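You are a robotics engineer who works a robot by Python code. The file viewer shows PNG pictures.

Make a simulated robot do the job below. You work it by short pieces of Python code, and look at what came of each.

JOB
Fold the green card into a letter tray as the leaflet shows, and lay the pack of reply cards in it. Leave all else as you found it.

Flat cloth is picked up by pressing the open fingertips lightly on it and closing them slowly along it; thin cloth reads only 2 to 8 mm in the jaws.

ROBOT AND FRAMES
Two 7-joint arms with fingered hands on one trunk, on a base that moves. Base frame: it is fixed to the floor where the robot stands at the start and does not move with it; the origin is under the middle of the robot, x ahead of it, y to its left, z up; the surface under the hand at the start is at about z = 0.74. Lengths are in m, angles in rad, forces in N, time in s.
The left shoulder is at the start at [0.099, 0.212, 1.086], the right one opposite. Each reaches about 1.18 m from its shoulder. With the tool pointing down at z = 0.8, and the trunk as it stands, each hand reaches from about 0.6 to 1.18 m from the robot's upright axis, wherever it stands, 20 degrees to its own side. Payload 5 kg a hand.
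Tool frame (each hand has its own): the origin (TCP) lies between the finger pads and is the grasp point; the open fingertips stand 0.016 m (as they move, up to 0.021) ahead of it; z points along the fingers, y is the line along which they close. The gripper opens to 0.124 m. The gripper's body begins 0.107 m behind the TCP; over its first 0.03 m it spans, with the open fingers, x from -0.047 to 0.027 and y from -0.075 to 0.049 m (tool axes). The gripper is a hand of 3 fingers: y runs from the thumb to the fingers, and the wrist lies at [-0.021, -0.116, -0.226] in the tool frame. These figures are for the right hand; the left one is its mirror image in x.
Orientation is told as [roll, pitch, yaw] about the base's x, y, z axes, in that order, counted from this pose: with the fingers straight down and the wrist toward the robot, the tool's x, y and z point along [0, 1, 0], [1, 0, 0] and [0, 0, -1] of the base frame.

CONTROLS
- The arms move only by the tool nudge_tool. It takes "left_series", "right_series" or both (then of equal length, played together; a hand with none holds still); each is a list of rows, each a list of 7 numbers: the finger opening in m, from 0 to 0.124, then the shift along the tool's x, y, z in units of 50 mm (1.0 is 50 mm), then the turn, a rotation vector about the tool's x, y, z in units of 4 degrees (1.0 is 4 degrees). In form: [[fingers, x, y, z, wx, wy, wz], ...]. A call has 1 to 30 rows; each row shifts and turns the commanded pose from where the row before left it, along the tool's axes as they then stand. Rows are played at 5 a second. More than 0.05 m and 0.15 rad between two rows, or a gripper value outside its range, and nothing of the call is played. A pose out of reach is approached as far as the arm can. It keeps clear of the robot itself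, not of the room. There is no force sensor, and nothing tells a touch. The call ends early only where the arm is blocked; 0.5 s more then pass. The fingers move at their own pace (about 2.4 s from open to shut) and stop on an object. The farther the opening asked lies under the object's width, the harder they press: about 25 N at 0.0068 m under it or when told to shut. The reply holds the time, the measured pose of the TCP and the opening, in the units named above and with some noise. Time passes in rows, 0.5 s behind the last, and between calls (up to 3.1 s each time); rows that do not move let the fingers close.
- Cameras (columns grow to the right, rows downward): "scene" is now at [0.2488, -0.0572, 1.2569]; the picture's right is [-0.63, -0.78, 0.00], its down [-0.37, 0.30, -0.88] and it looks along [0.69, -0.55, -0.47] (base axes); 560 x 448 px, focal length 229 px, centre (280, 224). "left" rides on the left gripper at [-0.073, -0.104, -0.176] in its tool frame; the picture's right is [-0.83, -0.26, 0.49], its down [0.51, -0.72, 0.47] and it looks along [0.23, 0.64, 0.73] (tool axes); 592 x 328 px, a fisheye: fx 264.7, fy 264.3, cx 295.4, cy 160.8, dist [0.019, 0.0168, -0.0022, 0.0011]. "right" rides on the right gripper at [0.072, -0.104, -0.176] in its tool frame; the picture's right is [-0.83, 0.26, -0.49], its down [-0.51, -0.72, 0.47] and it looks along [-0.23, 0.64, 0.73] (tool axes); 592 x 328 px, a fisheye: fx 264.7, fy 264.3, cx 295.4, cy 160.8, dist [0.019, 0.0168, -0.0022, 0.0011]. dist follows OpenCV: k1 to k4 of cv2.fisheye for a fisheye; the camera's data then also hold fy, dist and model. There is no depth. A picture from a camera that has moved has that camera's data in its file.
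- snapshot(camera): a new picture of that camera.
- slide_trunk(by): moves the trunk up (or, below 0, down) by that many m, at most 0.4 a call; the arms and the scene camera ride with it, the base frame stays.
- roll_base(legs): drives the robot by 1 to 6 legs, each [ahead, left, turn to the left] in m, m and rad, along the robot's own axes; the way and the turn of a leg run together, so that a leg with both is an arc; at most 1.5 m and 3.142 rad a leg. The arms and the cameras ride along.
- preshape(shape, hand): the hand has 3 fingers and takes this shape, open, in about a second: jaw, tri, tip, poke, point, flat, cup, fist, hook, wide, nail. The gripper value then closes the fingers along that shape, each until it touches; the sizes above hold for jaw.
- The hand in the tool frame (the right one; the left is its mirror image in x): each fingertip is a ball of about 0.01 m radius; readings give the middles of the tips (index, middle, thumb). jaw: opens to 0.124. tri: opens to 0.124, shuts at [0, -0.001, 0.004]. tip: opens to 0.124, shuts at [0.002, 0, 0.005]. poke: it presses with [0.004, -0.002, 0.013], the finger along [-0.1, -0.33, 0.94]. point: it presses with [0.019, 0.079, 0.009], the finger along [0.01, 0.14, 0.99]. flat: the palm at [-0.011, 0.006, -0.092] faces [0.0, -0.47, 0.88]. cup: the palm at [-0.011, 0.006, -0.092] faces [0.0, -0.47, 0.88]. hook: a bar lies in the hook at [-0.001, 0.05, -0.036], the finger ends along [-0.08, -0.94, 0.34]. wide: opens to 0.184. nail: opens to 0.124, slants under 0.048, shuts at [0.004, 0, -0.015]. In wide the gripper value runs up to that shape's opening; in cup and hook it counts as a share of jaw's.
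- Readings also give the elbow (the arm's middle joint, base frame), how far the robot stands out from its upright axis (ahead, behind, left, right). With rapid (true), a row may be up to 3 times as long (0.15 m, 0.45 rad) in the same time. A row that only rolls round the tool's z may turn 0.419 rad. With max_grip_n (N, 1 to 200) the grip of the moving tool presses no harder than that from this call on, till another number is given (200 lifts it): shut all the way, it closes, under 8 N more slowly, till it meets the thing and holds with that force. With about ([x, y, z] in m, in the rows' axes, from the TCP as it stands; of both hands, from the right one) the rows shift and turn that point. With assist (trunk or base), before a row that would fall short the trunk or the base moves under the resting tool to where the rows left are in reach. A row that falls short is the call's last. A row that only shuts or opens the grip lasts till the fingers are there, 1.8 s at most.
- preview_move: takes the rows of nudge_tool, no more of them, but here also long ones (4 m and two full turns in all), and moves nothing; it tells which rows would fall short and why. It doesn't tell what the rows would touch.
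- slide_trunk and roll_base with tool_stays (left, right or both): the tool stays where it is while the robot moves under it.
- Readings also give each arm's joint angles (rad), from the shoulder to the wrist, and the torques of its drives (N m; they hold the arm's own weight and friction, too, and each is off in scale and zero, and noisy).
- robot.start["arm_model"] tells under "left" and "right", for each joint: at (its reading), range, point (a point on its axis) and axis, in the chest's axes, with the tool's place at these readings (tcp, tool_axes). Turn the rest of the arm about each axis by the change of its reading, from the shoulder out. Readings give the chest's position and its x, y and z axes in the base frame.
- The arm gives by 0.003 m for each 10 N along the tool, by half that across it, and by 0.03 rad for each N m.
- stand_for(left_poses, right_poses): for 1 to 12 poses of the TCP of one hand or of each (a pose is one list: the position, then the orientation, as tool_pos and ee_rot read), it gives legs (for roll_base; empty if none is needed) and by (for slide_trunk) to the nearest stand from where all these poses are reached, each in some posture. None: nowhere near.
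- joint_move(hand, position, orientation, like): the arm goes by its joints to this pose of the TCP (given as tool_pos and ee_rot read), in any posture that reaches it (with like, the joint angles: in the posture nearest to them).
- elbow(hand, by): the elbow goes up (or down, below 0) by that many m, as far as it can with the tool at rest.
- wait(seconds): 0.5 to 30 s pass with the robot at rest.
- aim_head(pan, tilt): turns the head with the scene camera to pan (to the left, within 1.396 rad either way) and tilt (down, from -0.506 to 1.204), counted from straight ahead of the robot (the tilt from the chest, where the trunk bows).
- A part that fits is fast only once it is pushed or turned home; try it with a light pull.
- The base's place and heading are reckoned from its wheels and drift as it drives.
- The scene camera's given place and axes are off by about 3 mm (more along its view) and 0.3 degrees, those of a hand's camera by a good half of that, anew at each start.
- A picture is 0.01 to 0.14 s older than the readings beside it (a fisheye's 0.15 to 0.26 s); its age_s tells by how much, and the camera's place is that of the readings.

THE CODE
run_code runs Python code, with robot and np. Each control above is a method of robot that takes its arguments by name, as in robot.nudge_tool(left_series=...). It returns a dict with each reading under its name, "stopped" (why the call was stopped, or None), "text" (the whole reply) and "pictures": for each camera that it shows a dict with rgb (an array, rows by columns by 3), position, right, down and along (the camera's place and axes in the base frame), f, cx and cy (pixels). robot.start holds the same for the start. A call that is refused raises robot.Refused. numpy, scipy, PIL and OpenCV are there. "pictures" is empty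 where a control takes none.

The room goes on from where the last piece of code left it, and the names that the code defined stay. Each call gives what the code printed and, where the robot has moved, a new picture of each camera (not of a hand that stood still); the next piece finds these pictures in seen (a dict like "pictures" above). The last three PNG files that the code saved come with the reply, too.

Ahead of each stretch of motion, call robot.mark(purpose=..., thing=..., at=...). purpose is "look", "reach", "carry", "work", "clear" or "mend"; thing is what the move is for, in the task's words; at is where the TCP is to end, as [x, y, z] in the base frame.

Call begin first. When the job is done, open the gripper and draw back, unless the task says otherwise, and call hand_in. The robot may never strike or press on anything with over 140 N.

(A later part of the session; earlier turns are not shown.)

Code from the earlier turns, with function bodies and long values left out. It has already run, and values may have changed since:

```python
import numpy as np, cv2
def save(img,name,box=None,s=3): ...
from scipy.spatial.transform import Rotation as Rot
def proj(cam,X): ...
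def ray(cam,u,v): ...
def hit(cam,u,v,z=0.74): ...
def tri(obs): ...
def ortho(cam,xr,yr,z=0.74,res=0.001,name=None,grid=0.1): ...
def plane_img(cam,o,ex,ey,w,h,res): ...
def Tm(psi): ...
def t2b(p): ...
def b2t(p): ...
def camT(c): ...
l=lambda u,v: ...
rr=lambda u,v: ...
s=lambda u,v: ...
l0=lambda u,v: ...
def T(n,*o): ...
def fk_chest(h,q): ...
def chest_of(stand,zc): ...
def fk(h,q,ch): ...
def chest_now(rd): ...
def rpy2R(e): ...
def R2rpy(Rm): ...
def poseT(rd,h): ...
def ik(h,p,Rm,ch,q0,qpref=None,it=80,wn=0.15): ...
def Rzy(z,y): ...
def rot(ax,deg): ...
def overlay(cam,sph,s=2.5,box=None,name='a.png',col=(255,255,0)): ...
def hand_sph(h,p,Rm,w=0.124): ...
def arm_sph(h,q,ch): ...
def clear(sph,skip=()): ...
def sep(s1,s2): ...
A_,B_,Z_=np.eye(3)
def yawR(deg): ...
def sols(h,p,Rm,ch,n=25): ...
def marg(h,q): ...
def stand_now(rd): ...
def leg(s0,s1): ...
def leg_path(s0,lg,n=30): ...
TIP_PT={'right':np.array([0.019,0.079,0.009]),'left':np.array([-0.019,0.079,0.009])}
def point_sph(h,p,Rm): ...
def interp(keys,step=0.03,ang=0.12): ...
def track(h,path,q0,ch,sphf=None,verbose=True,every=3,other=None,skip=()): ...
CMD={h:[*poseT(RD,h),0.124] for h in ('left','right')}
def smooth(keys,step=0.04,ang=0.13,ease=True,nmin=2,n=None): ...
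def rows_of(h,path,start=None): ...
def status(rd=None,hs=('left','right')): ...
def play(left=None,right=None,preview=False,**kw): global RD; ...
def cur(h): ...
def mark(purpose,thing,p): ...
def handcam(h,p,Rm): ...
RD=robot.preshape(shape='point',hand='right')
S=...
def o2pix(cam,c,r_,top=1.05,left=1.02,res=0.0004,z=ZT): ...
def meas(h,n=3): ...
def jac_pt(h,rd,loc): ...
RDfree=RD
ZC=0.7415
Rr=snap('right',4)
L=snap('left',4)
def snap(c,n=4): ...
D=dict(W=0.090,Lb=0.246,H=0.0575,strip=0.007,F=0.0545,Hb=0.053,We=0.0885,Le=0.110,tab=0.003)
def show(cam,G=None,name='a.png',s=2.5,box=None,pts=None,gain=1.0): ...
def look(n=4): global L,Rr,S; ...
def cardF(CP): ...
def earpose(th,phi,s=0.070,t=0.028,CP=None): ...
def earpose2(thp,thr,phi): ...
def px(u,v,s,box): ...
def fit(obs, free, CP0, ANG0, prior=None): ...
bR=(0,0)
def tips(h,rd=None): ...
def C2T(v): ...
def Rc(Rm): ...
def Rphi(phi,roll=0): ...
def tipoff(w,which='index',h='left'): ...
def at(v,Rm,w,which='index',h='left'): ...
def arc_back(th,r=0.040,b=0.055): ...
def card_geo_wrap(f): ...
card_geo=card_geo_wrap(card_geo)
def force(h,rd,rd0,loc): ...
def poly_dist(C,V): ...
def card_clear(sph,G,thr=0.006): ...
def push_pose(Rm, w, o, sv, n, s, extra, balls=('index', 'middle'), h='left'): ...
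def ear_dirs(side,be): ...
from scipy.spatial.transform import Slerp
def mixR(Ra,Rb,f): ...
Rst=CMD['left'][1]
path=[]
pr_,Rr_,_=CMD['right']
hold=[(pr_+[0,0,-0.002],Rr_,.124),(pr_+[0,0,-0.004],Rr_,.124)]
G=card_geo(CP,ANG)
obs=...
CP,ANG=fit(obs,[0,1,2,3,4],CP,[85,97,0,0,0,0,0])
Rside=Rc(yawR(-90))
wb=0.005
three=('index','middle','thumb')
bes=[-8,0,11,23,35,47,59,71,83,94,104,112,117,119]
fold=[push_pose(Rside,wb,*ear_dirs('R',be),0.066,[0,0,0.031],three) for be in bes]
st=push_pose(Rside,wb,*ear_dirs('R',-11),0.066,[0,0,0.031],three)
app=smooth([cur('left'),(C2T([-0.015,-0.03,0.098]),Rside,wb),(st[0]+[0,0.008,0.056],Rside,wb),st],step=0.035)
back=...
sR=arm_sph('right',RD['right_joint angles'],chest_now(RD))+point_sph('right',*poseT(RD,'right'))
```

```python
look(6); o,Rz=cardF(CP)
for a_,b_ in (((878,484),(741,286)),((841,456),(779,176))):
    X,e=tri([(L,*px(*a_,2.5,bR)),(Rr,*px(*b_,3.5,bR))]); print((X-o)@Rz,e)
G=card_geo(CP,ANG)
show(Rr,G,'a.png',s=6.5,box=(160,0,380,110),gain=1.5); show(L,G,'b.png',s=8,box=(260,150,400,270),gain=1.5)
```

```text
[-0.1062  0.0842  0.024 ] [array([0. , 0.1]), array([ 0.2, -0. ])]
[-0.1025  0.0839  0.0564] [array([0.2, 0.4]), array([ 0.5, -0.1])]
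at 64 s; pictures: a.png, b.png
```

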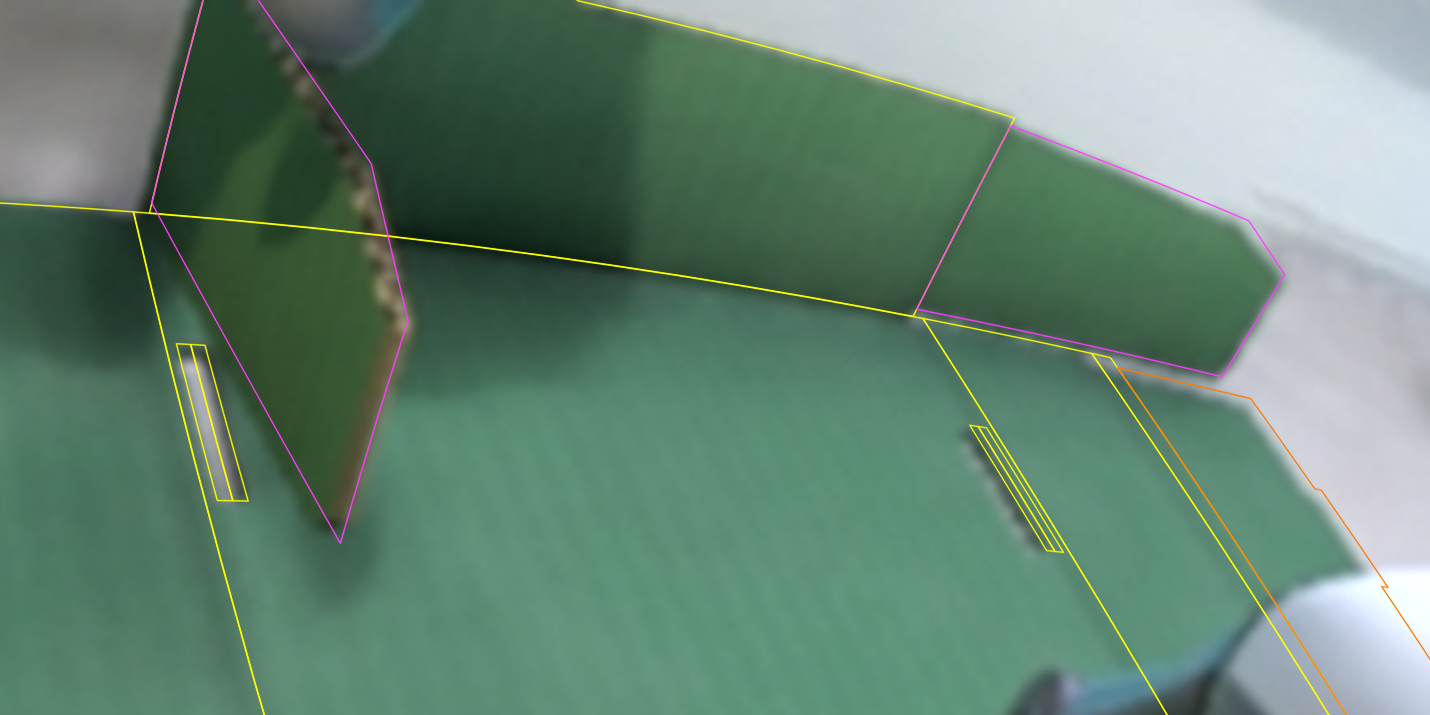

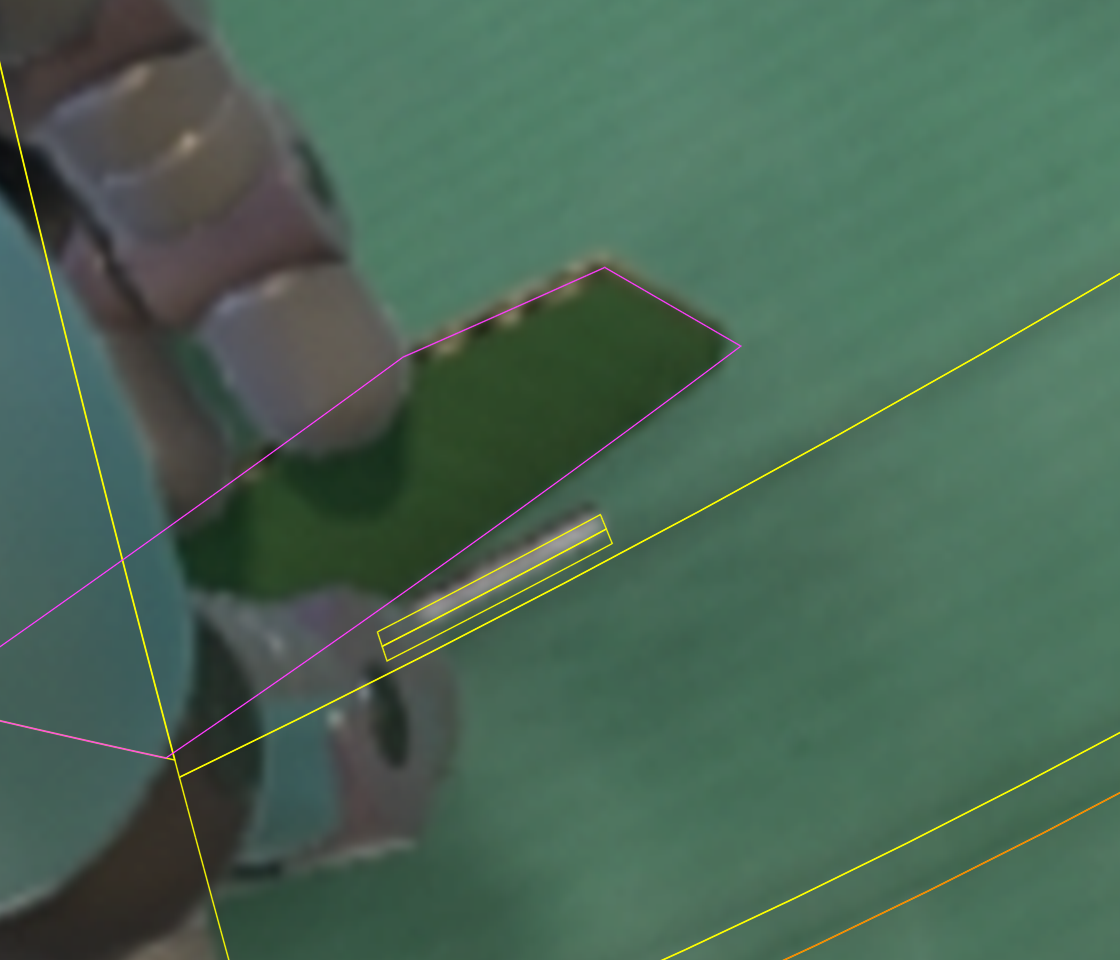

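```python
def ear_dirs(side,be,th=80):
    s_=1 if side=='L' else -1; e=np.radians(be)
    return np.array([0.005,s_*D['We'],0]),np.array([-np.sin(e),s_*np.cos(e),0]),np.array([-np.cos(e),-s_*np.sin(e),0])
bes=[-10,-1,10,22,35,48,61,74,87,99,110,118,123,125]
fold=[push_pose(Rside,wb,*ear_dirs('R',be),0.066,[0,0,0.031+0.005*min(max(be,0),90)/90],three) for be in bes]
st=push_pose(Rside,wb,*ear_dirs('R',-14),0.066,[0,0,0.031],three)
Rtilt=rot(B_,-8)@Rside
app=smooth([cur('left'),(C2T([-0.012,-0.03,0.10]),Rside,wb),(st[0]+[0,0.008,0.058],Rtilt,wb),(st[0],Rtilt,wb)],step=0.035)
fold=[(p_,mixR(Rtilt,Rside,i/4),w) for i,(p_,R_,w) in enumerate(fold)]
back=[push_pose(Rside,wb,*ear_dirs('R',be),0.066,[0,0,z],three) for be,z in [(122,0.036),(109,0.037),(94,0.042),(80,0.055),(72,0.073),(70,0.088)]]
track('left',app+fold[:3],RD['left_joint angles'],chest_now(RD),other=sR,every=3,skip=('table',))
mark("reach","green card's right ear",st[0])
play(left=app)
look(2); G=card_geo(CP,ANG); show(Rr,G,'a.png',s=6.5,box=(200,0,420,110),gain=1.5)
```

```text
0 [0.815 0.914 0.835] [ 0.93  0.86 -1.06  1.68  1.13 -0.82 -0.14] e0.000 m0.83 sill 0.129 el [0.73 1.46 1.13] sep 0.110
3 [0.851 0.831 0.84 ] [ 1.03  0.69 -1.07  1.46  1.17 -0.86 -0.23] e0.000 m1.06 sill 0.094 el [0.74 1.37 1.12] sep 0.114
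6 [0.898 0.744 0.84 ] [ 1.14  0.49 -1.08  1.15  1.19 -0.86 -0.36] e0.000 m0.89 sill 0.049 el [0.73 1.27 1.12] sep 0.172
9 [0.936 0.674 0.812] [ 1.21  0.29 -1.1   0.79  1.18 -0.75 -0.53] e0.000 m0.69 sill 0.013 el [0.7  1.17 1.13] sep 0.176
12 [0.931 0.669 0.776] [ 1.2   0.23 -1.09  0.68  1.21 -0.7  -0.61] e0.000 m0.63 sill 0.021 el [0.69 1.15 1.12] sep 0.148
14 [0.906 0.659 0.777] [ 1.19  0.22 -1.08  0.69  1.24 -0.74 -0.59] e0.000 m0.62 sill 0.041 el [0.68 1.14 1.12] sep 0.149
left p [0.9399 0.6691 0.7766] err mm [ 4.2 -2.4  0.5] rot deg [-0.2 -0.3 -0.2] w 0.005 q [ 1.19  0.23 -1.07  0.67  1.21 -0.7  -0.64] el [0.69 1.15 1.12] sill 0.118
at 67 s; pictures: scene, right, left, a.png
```

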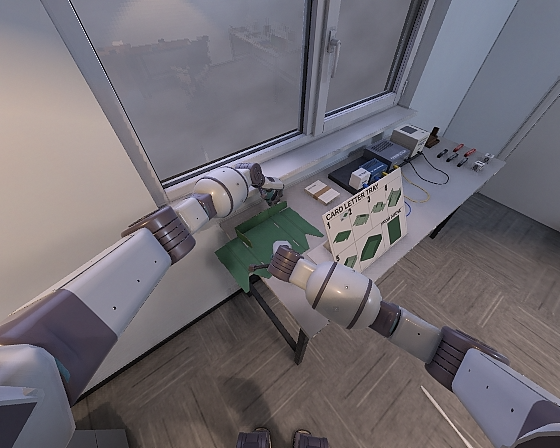

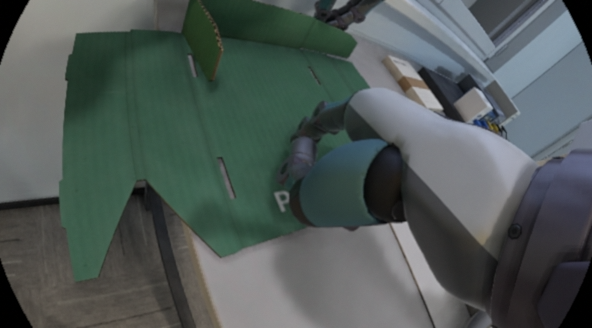

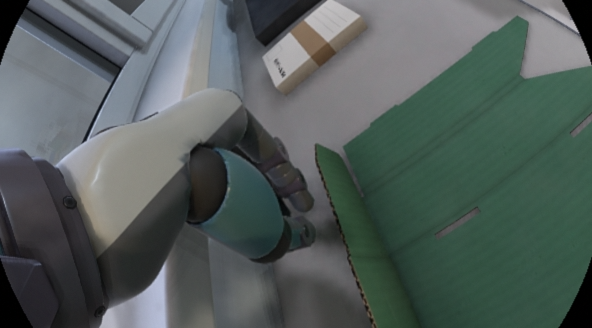

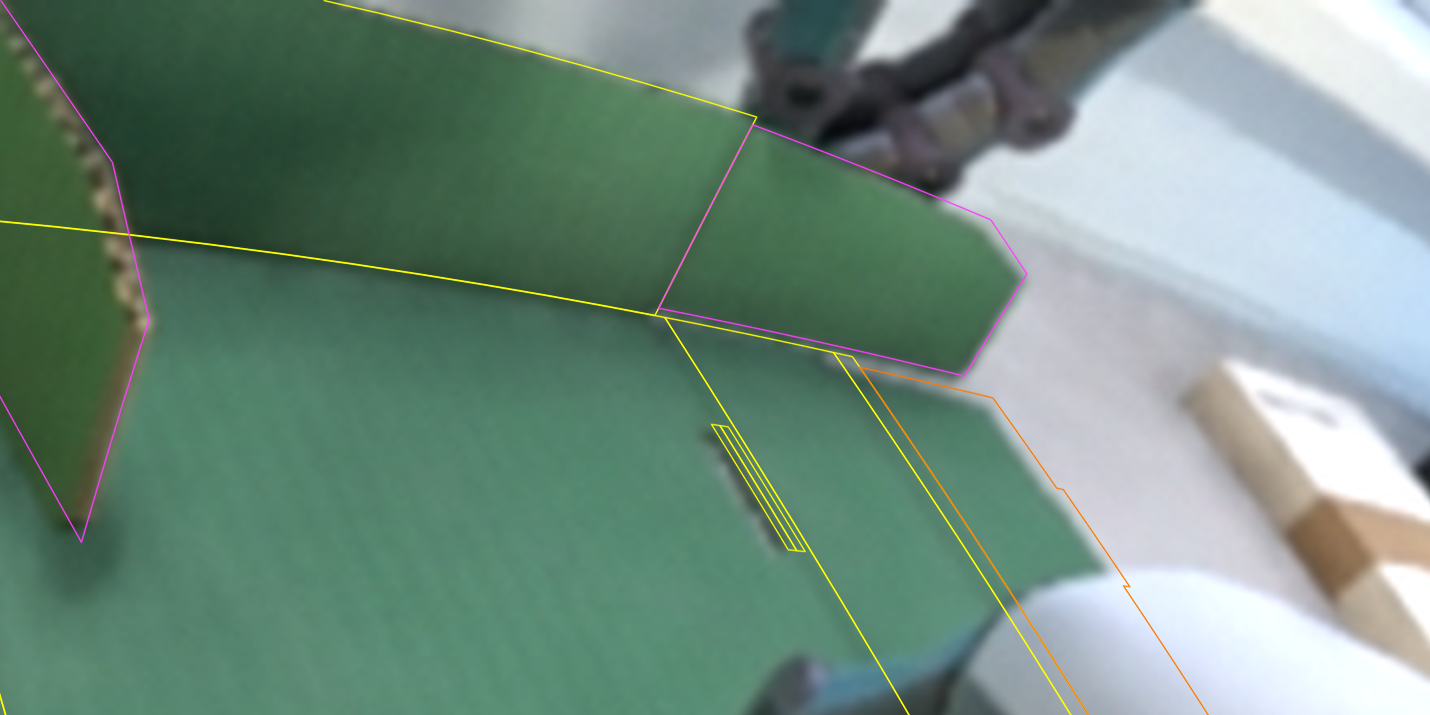

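```python
mark("work","green card's right ear (fold in)",fold[-1][0])
play(left=fold+back)
look(4); ANG=[80,92,90,0,0,0,0]; G=card_geo(CP,ANG)
show(Rr,G,'a.png',s=3.5,box=(0,0,420,270),gain=1.2); show(L,G,'b.png',s=2.5,gain=1.3); show(S,G,'c.png',s=9,box=(190,185,350,300))
```

```text
left p [0.846  0.6737 0.8317] err mm [ 2.3 -2.5 -1.4] rot deg [-0.1 -0.   0.1] w 0.0061 q [ 1.16  0.36 -1.1   1.06  1.15 -0.86 -0.29] el [0.71 1.2  1.11] sill 0.172
at 72 s; pictures: scene, left, a.png, b.png, c.png
```

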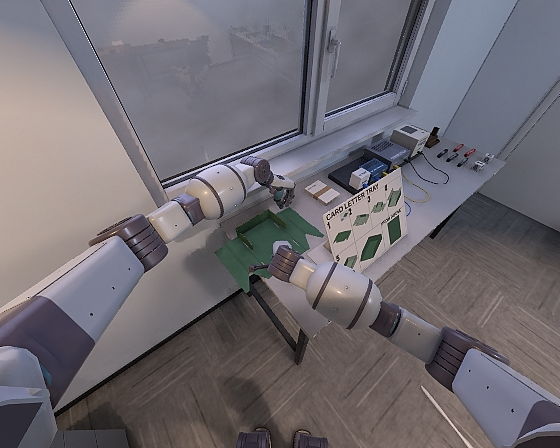

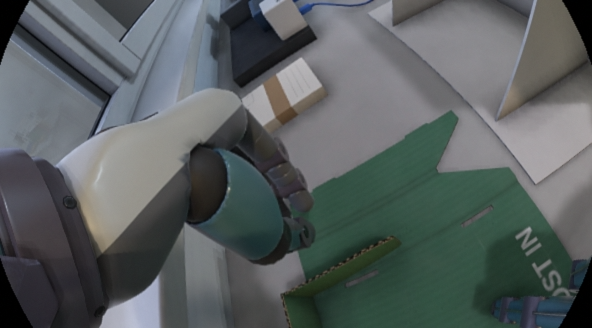

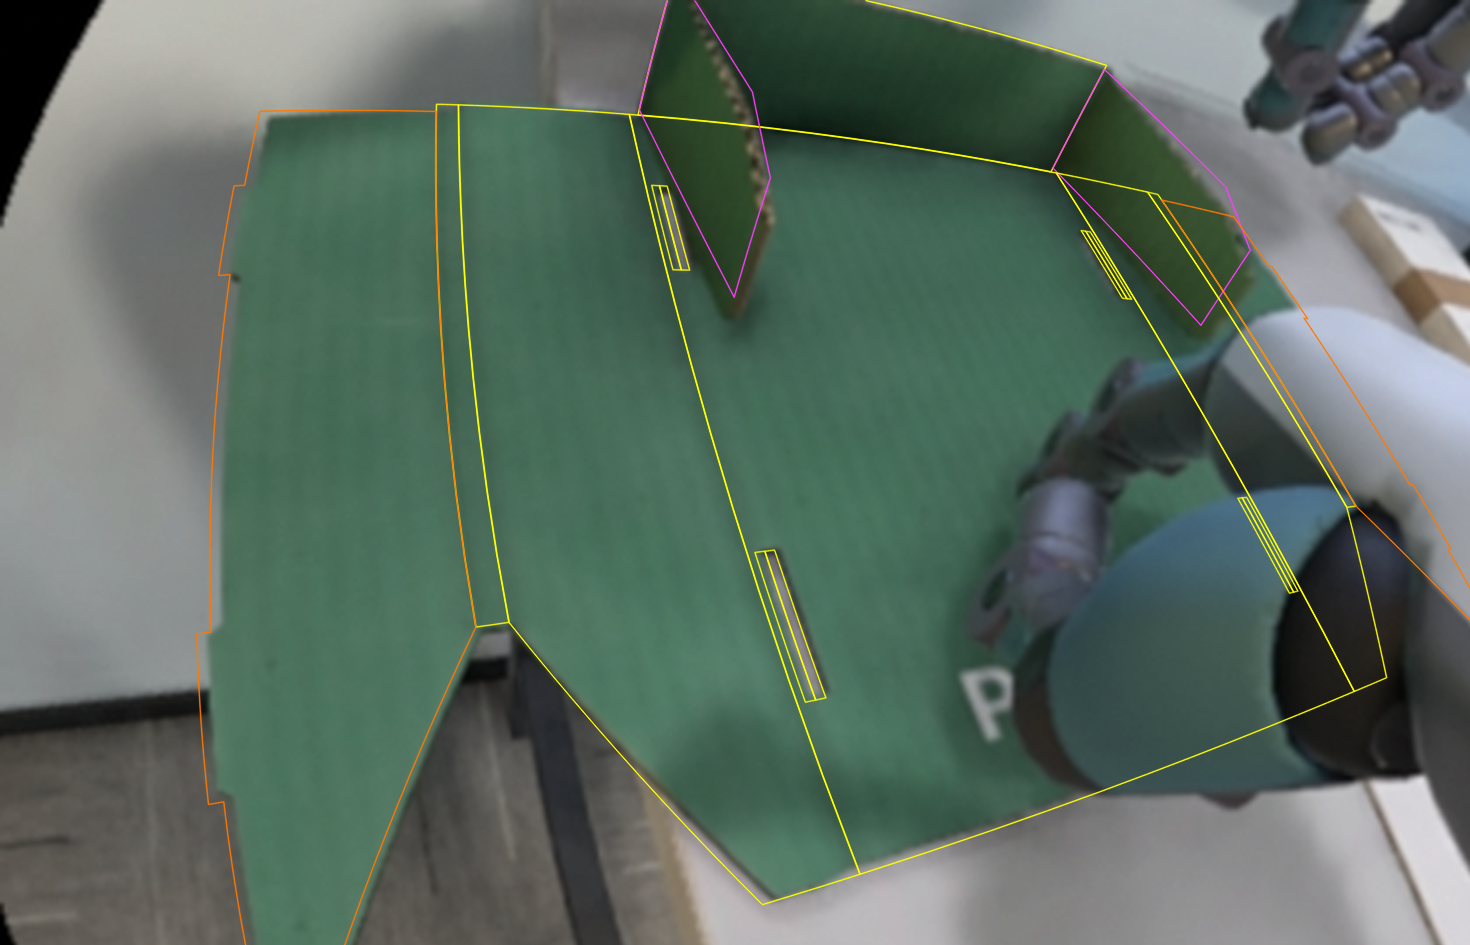

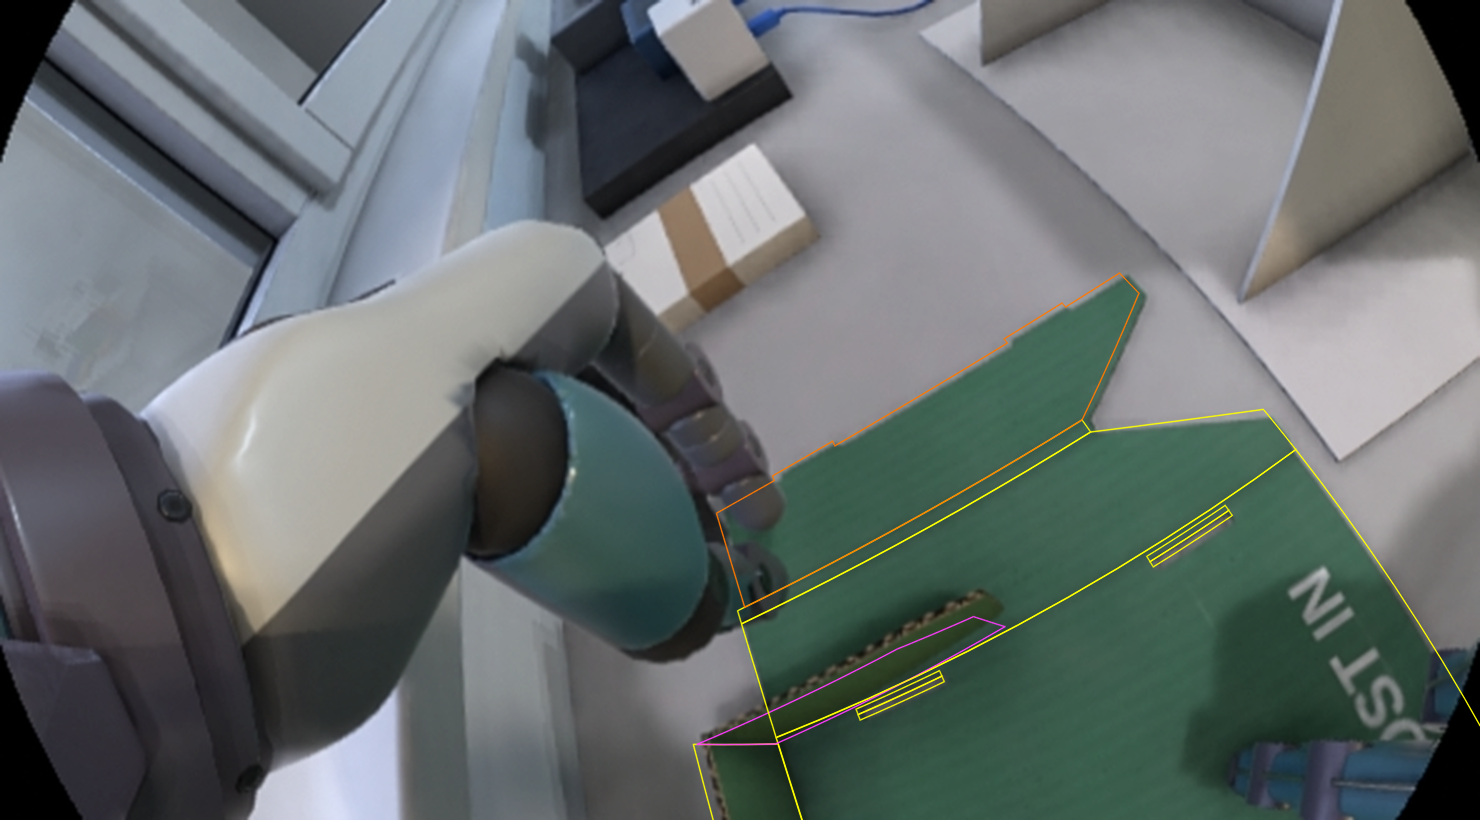

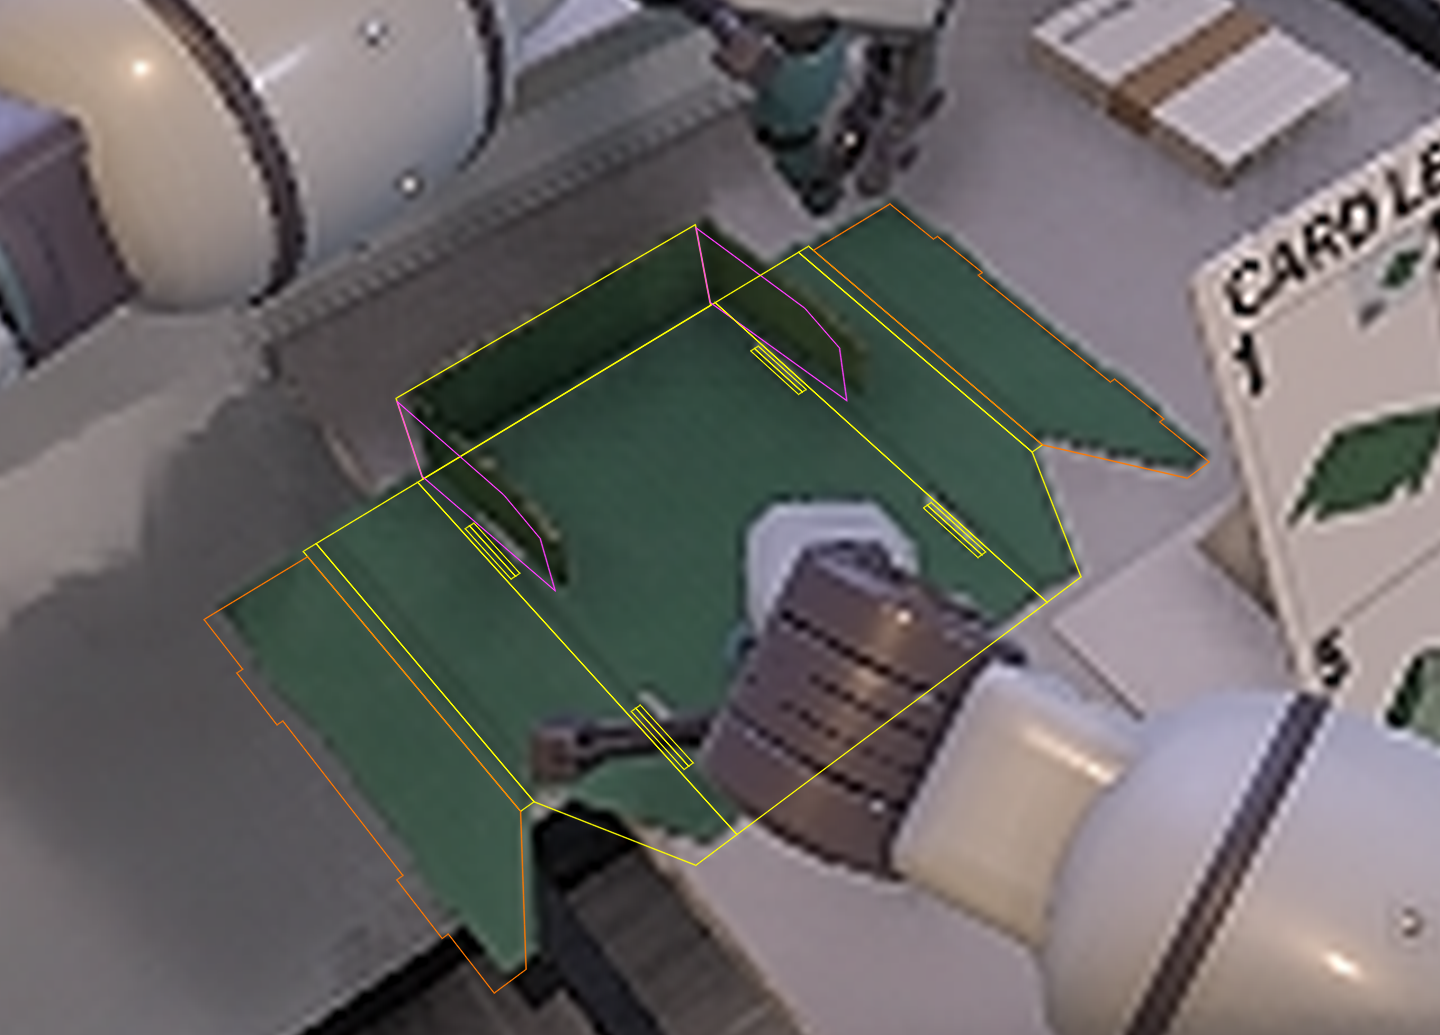

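```python
obs=[(Rr,'slotL1c',0,px(770,550,3.5,bR)),(Rr,'slotL1c',1,px(817,697,3.5,bR)),(Rr,'wallL',3,px(776,899,3.5,bR)),(Rr,'slotR0c',1,px(1122,294,3.5,bR)),
     (L,'wallR',3,px(1266,416,2.5,bR)),(L,'flapR',10,px(1126,277,2.5,bR)),(L,'slotR1c',0,px(1152,566,2.5,bR)),(L,'slotR1c',1,px(1232,514,2.5,bR)),(L,'earR',2,px(985,592,2.5,bR)),(L,'back',2,px(706,736,2.5,bR)),
     (Rr,'earL',1,px(735,320,3.5,bR)),(Rr,'earL',2,px(772,219,3.5,bR)),(Rr,'earR',2,px(1254,273,3.5,bR))]
CP,ANG=fit(obs,[0,1,2,3,4,5],CP,[84,92,86,0,0,0,0])
Rside=Rc(yawR(-90))
tgt=C2T([-0.115,-0.195,0.04])
mark("reach","green card's right side flap (nail under its edge)",C2T([-0.115,-0.195,0.005]))
RD=robot.preshape(shape='nail',hand='left'); print(RD['left_grip_width'],RD['left_fingertips'])
CMD['left'][2]=0.124
pathL=smooth([cur('left'),(C2T([-0.09,-0.18,0.08]),Rside,0.08),(tgt,Rside,0.044)],step=0.02)
pathL+= [pathL[-1]]*2
track('left',pathL,RD['left_joint angles'],chest_now(RD),other=sR,every=4,skip=('table',))
play(left=pathL); print(RD['left_fingertips'])
look(5); G=card_geo(CP,ANG)
show(L,G,'a.png',s=6,box=(220,120,460,290),gain=1.3,pts=tips('left')); show(S,None,'b.png',s=14,box=(255,165,345,245),pts=tips('left')); show(Rr,None,'c.png',s=9,box=(330,0,490,120),pts=tips('left'))
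```

```text
pose [0.8858 0.8114 3.0663] ang [84.8 93.3 86.1  0.   0.   0.   0. ] res [-1.6  0.1 -0.7  0.6 -4.4  1.3  1.6  1.5 -0.7 -3.  -2.1 -2.  -0.5 -2.3 -1.  -1.8 -1.9  1.2 -1.4  0.8 -0.1  1.5  0.1 -0.4  0.1  1.6]
0.1124 [[-0.0013, 0.069, 0.0038], [0.013, -0.0063, -0.0536], [-0.0001, -0.0704, 0.0029]]
0 [0.84  0.671 0.833] [ 1.16  0.35 -1.1   1.07  1.14 -0.86 -0.28] e0.000 m0.75 sill 0.103 el [0.71 1.2  1.11] sep 0.124
4 [0.805 0.626 0.82 ] [ 1.17  0.26 -1.12  1.    1.1  -0.84 -0.25] e0.000 m0.66 leaf 0.105 el [0.69 1.16 1.11] sep 0.126
8 [0.781 0.611 0.781] [ 1.14  0.2  -1.14  0.92  1.07 -0.78 -0.26] e0.000 m0.60 leaf 0.089 el [0.67 1.14 1.1 ] sep 0.095
10 [0.781 0.611 0.781] [ 1.14  0.2  -1.14  0.92  1.07 -0.78 -0.26] e0.000 m0.60 leaf 0.089 el [0.67 1.14 1.1 ] sep 0.095
left p [0.784  0.6089 0.7806] err mm [ 2.6 -1.6 -0.2] rot deg [-0.1 -0.   0.3] w 0.0441 q [ 1.14  0.19 -1.13  0.91  1.07 -0.78 -0.26] el [0.67 1.14 1.1 ] leaf 0.141
[[-0.0026, 0.0315, -0.0151], [0.0128, -0.0033, -0.057], [-0.003, -0.0322, -0.0168]]
at 75 s; pictures: scene, left, a.png, b.png, c.png
```

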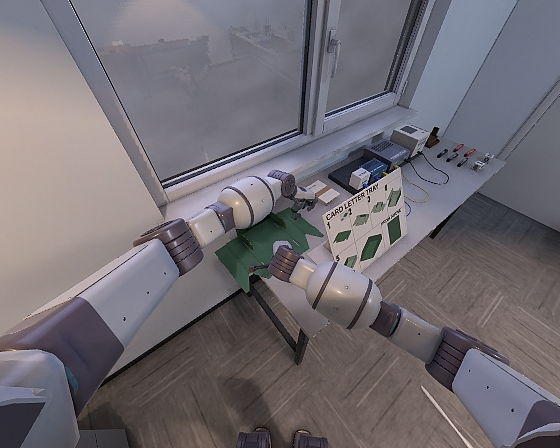

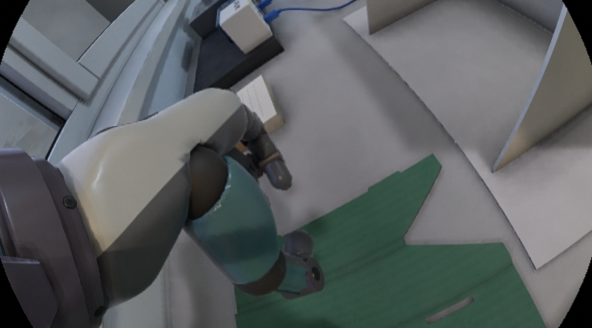

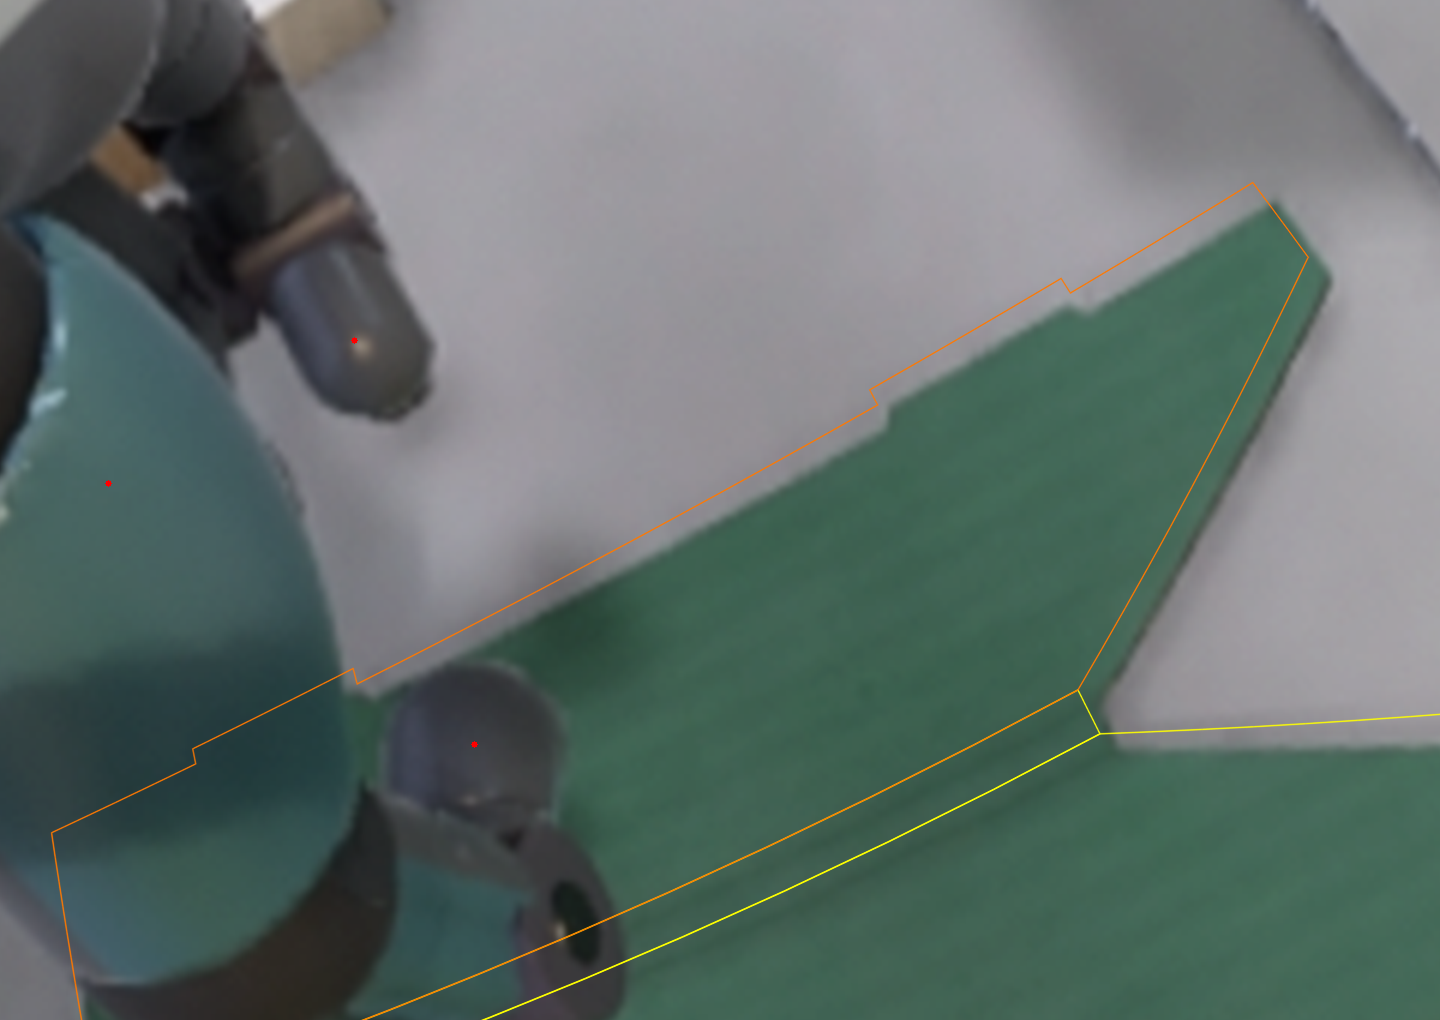

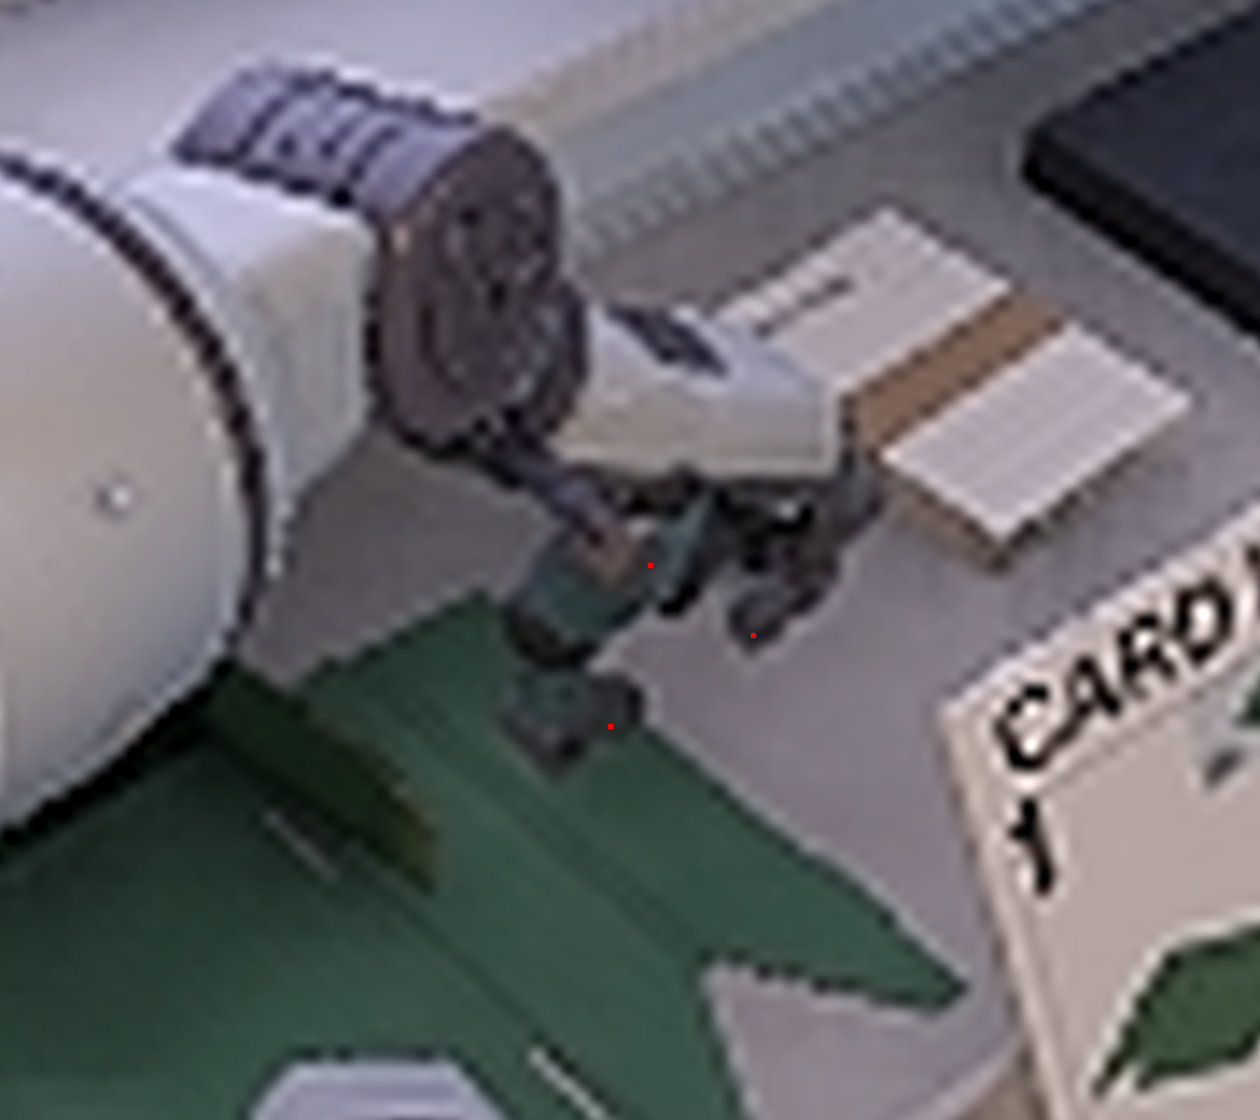

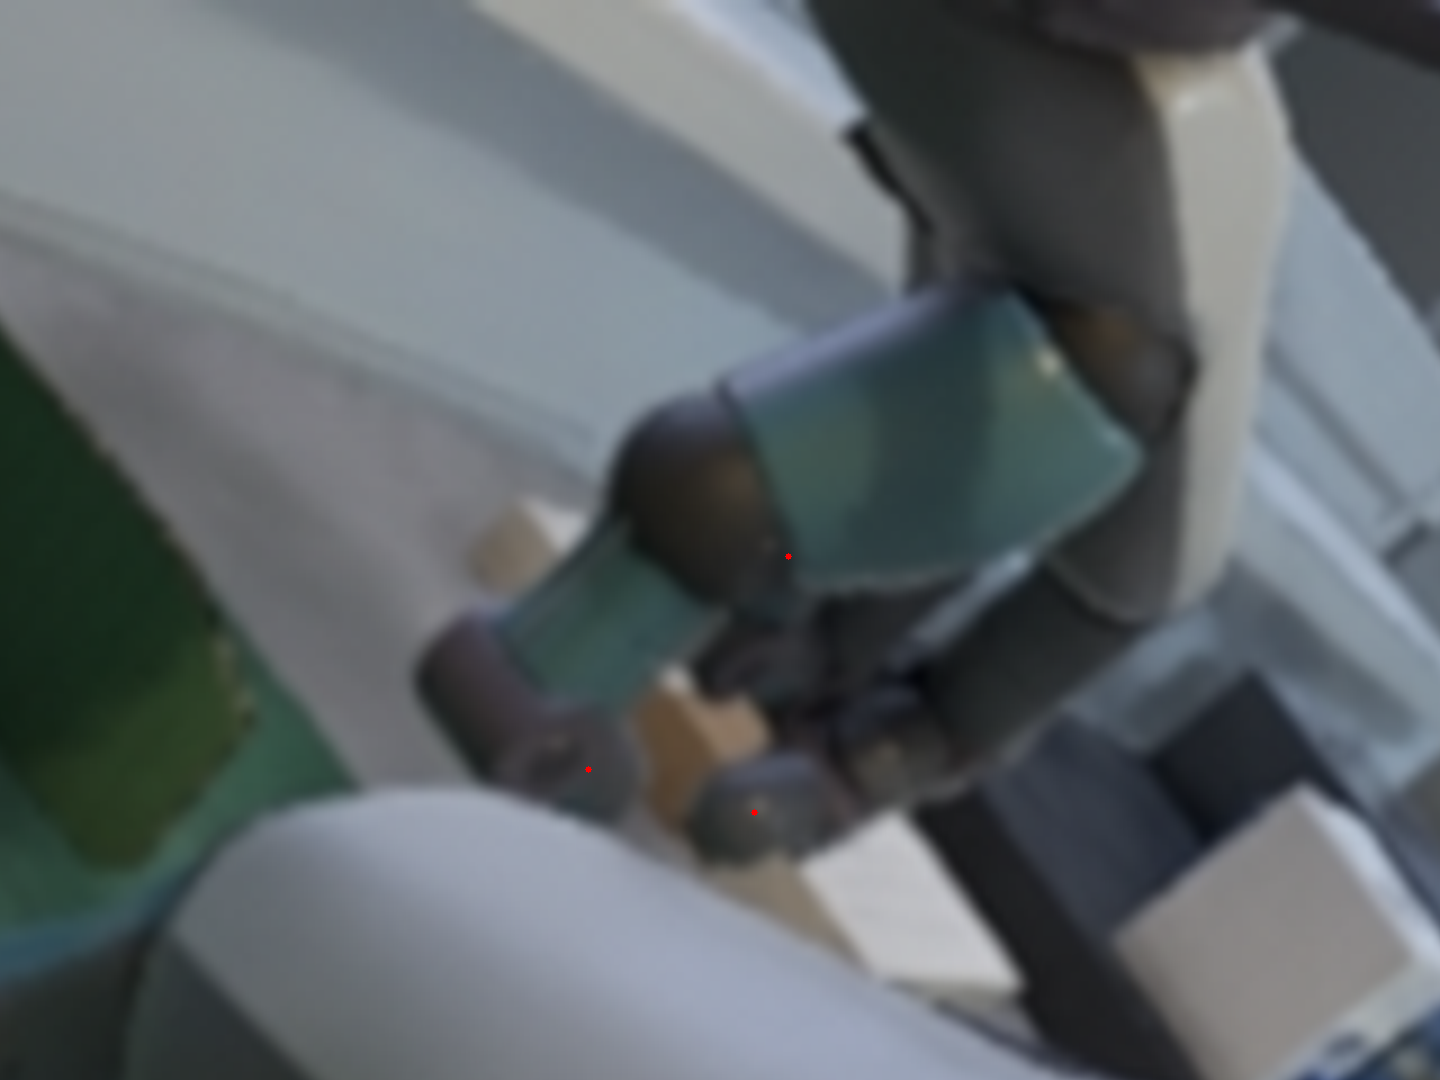

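```python
bx=(220,120); pL,RL=poseT(RD,'left'); o,Rz=cardF(CP)
for uv in ((378,697),(620,574),(887,428),(1087,314),(1277,203)):
    X=hit(L,*px(*uv,6,bx),z=ZC); print('edge card',(X-o)@Rz,'tool',(X-pL)@RL)
for uv in ((354,341),(390,420),(415,412),(430,390),(433,350),(375,420)):
    d=ray(L,*px(*uv,6,bx))@RL; c=(L['position']-pL)@RL
    print(uv,[np.round(c+d*(x-c[0])/d[0],4) for x in (-0.0026,-0.0076)])
print((L['position']-pL)@RL,(pL-o)@Rz,(CMD['left'][0]-o)@Rz)
L=snap('left',10); show(L,None,'a.png',s=20,box=(255,145,315,200),gain=1.7)
```

```text
edge card [-0.0772 -0.2054  0.0007] tool [0.0352 0.0088 0.0391]
edge card [-0.1234 -0.2052  0.0007] tool [-0.011   0.0083  0.0391]
edge card [-0.1707 -0.2051  0.0007] tool [-0.0583  0.008   0.0391]
edge card [-0.2055 -0.2049  0.0007] tool [-0.093   0.0076  0.0391]
edge card [-0.2391 -0.2043  0.0007] tool [-0.1267  0.0068  0.0391]
(354, 341) [array([-0.0026,  0.0312, -0.0155]), array([-0.0076,  0.0214, -0.027 ])]
(390, 420) [array([-0.0026,  0.0193, -0.0113]), array([-0.0076,  0.0104, -0.0232])]
(415, 412) [array([-0.0026,  0.0256, -0.0016]), array([-0.0076,  0.0162, -0.0141])]
(430, 390) [array([-0.0026,  0.0342,  0.007 ]), array([-0.0076,  0.0242, -0.0062])]
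(433, 350) [array([-0.0026,  0.0459,  0.0138]), array([-0.0076,  0.0351,  0.0001])]
(375, 420) [array([-0.0026,  0.0169, -0.0162]), array([-0.0076,  0.0081, -0.0277])]
[-0.0719 -0.1047 -0.176 ] [-0.1125 -0.1968  0.0398] [-0.115 -0.195  0.04 ]
at 75 s; pictures: a.png
```

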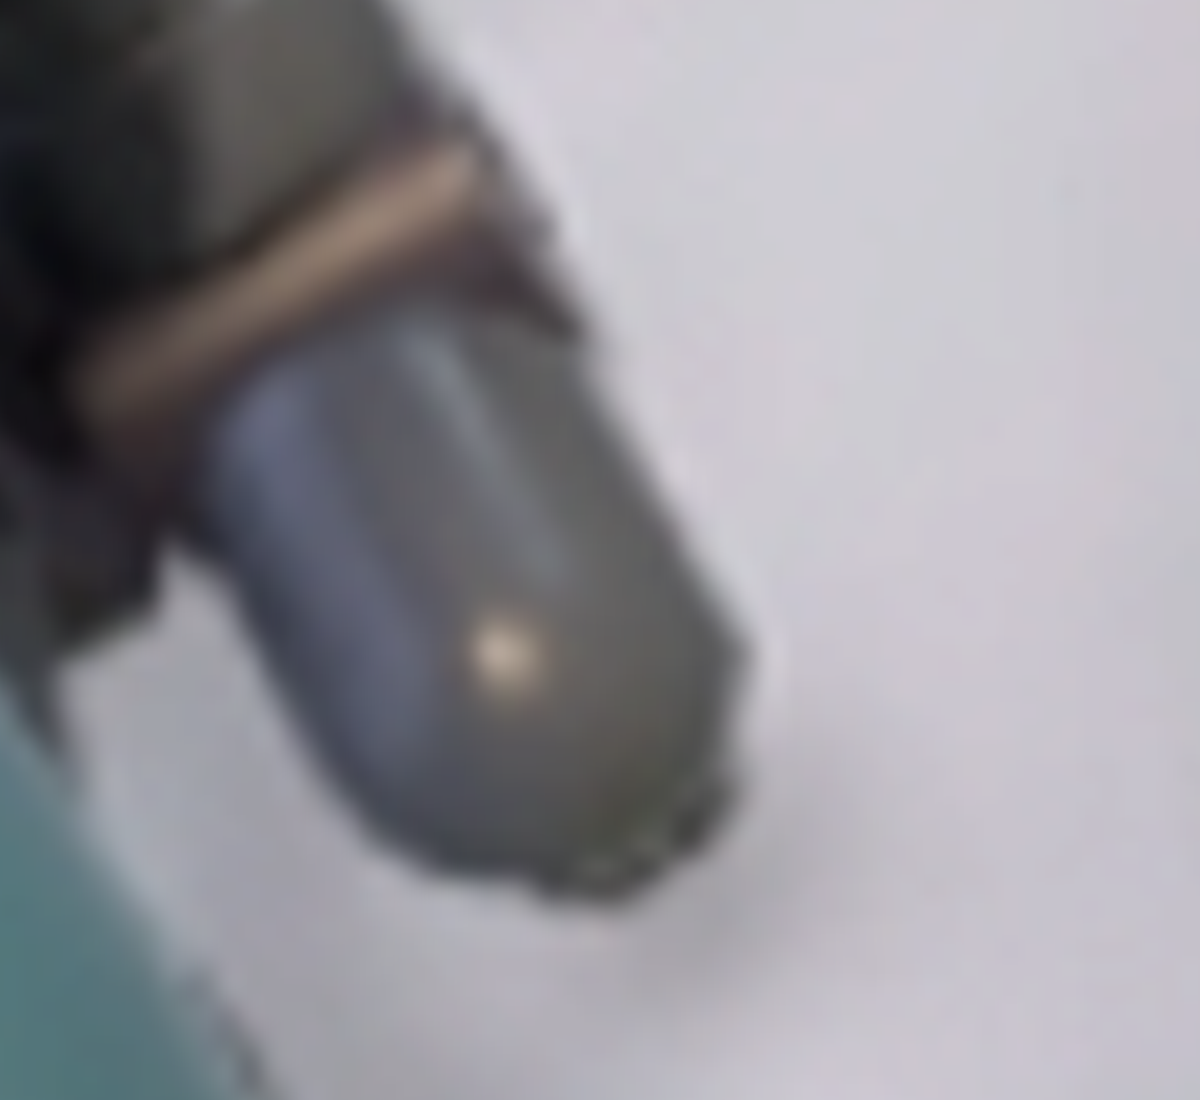

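```python
NAIL=np.array([-0.0026,0.0235,-0.005]); XN=-0.137; wn=0.044
def nail_at(Y,z,Rm=None,X=None):
    Rm=Rside if Rm is None else Rm
    return (C2T([XN if X is None else X,Y,z])-Rm@NAIL,Rm,wn)
RDl0=RD
path=[nail_at(-0.216,0.038,X=-0.122),nail_at(-0.212,0.026,X=-0.132),nail_at(-0.2095,0.014),nail_at(-0.209,0.006),nail_at(-0.209,0.001),nail_at(-0.209,-0.0025)]
play(left=path); print(RD['left_fingertips'],force('left',RD,RDl0,NAIL),np.array(RD['left_joint torques'])-RDl0['left_joint torques'])
L=snap('left',6); o,Rz=cardF(CP); pL,RL=poseT(RD,'left'); print((pL+RL@NAIL-o)@Rz,(tips('left')-o)@Rz)
show(L,card_geo(CP,ANG),'a.png',s=6,box=(220,120,460,290),gain=1.3,pts=[pL+RL@NAIL])
```

```text
left p [0.7648 0.6176 0.7356] err mm [ 3.2 -1.3  2.3] rot deg [0.  0.  0.2] w 0.0451 q [ 1.1   0.18 -1.16  0.88  1.06 -0.72 -0.26] el [0.65 1.14 1.08] leaf 0.13
[[-0.0026, 0.0315, -0.0151], [0.0133, -0.0039, -0.0563], [-0.002, -0.0332, -0.0166]] [0.5379 6.5277 9.8913] [-6.2  -2.31 -2.57 -1.04  0.    0.09  0.06]
[-0.1338 -0.2105 -0.0002] [[-0.1337 -0.2185  0.0099]
 [-0.118  -0.1831  0.0511]
 [-0.1334 -0.1538  0.0114]]
at 77 s; pictures: scene, left, a.png
```

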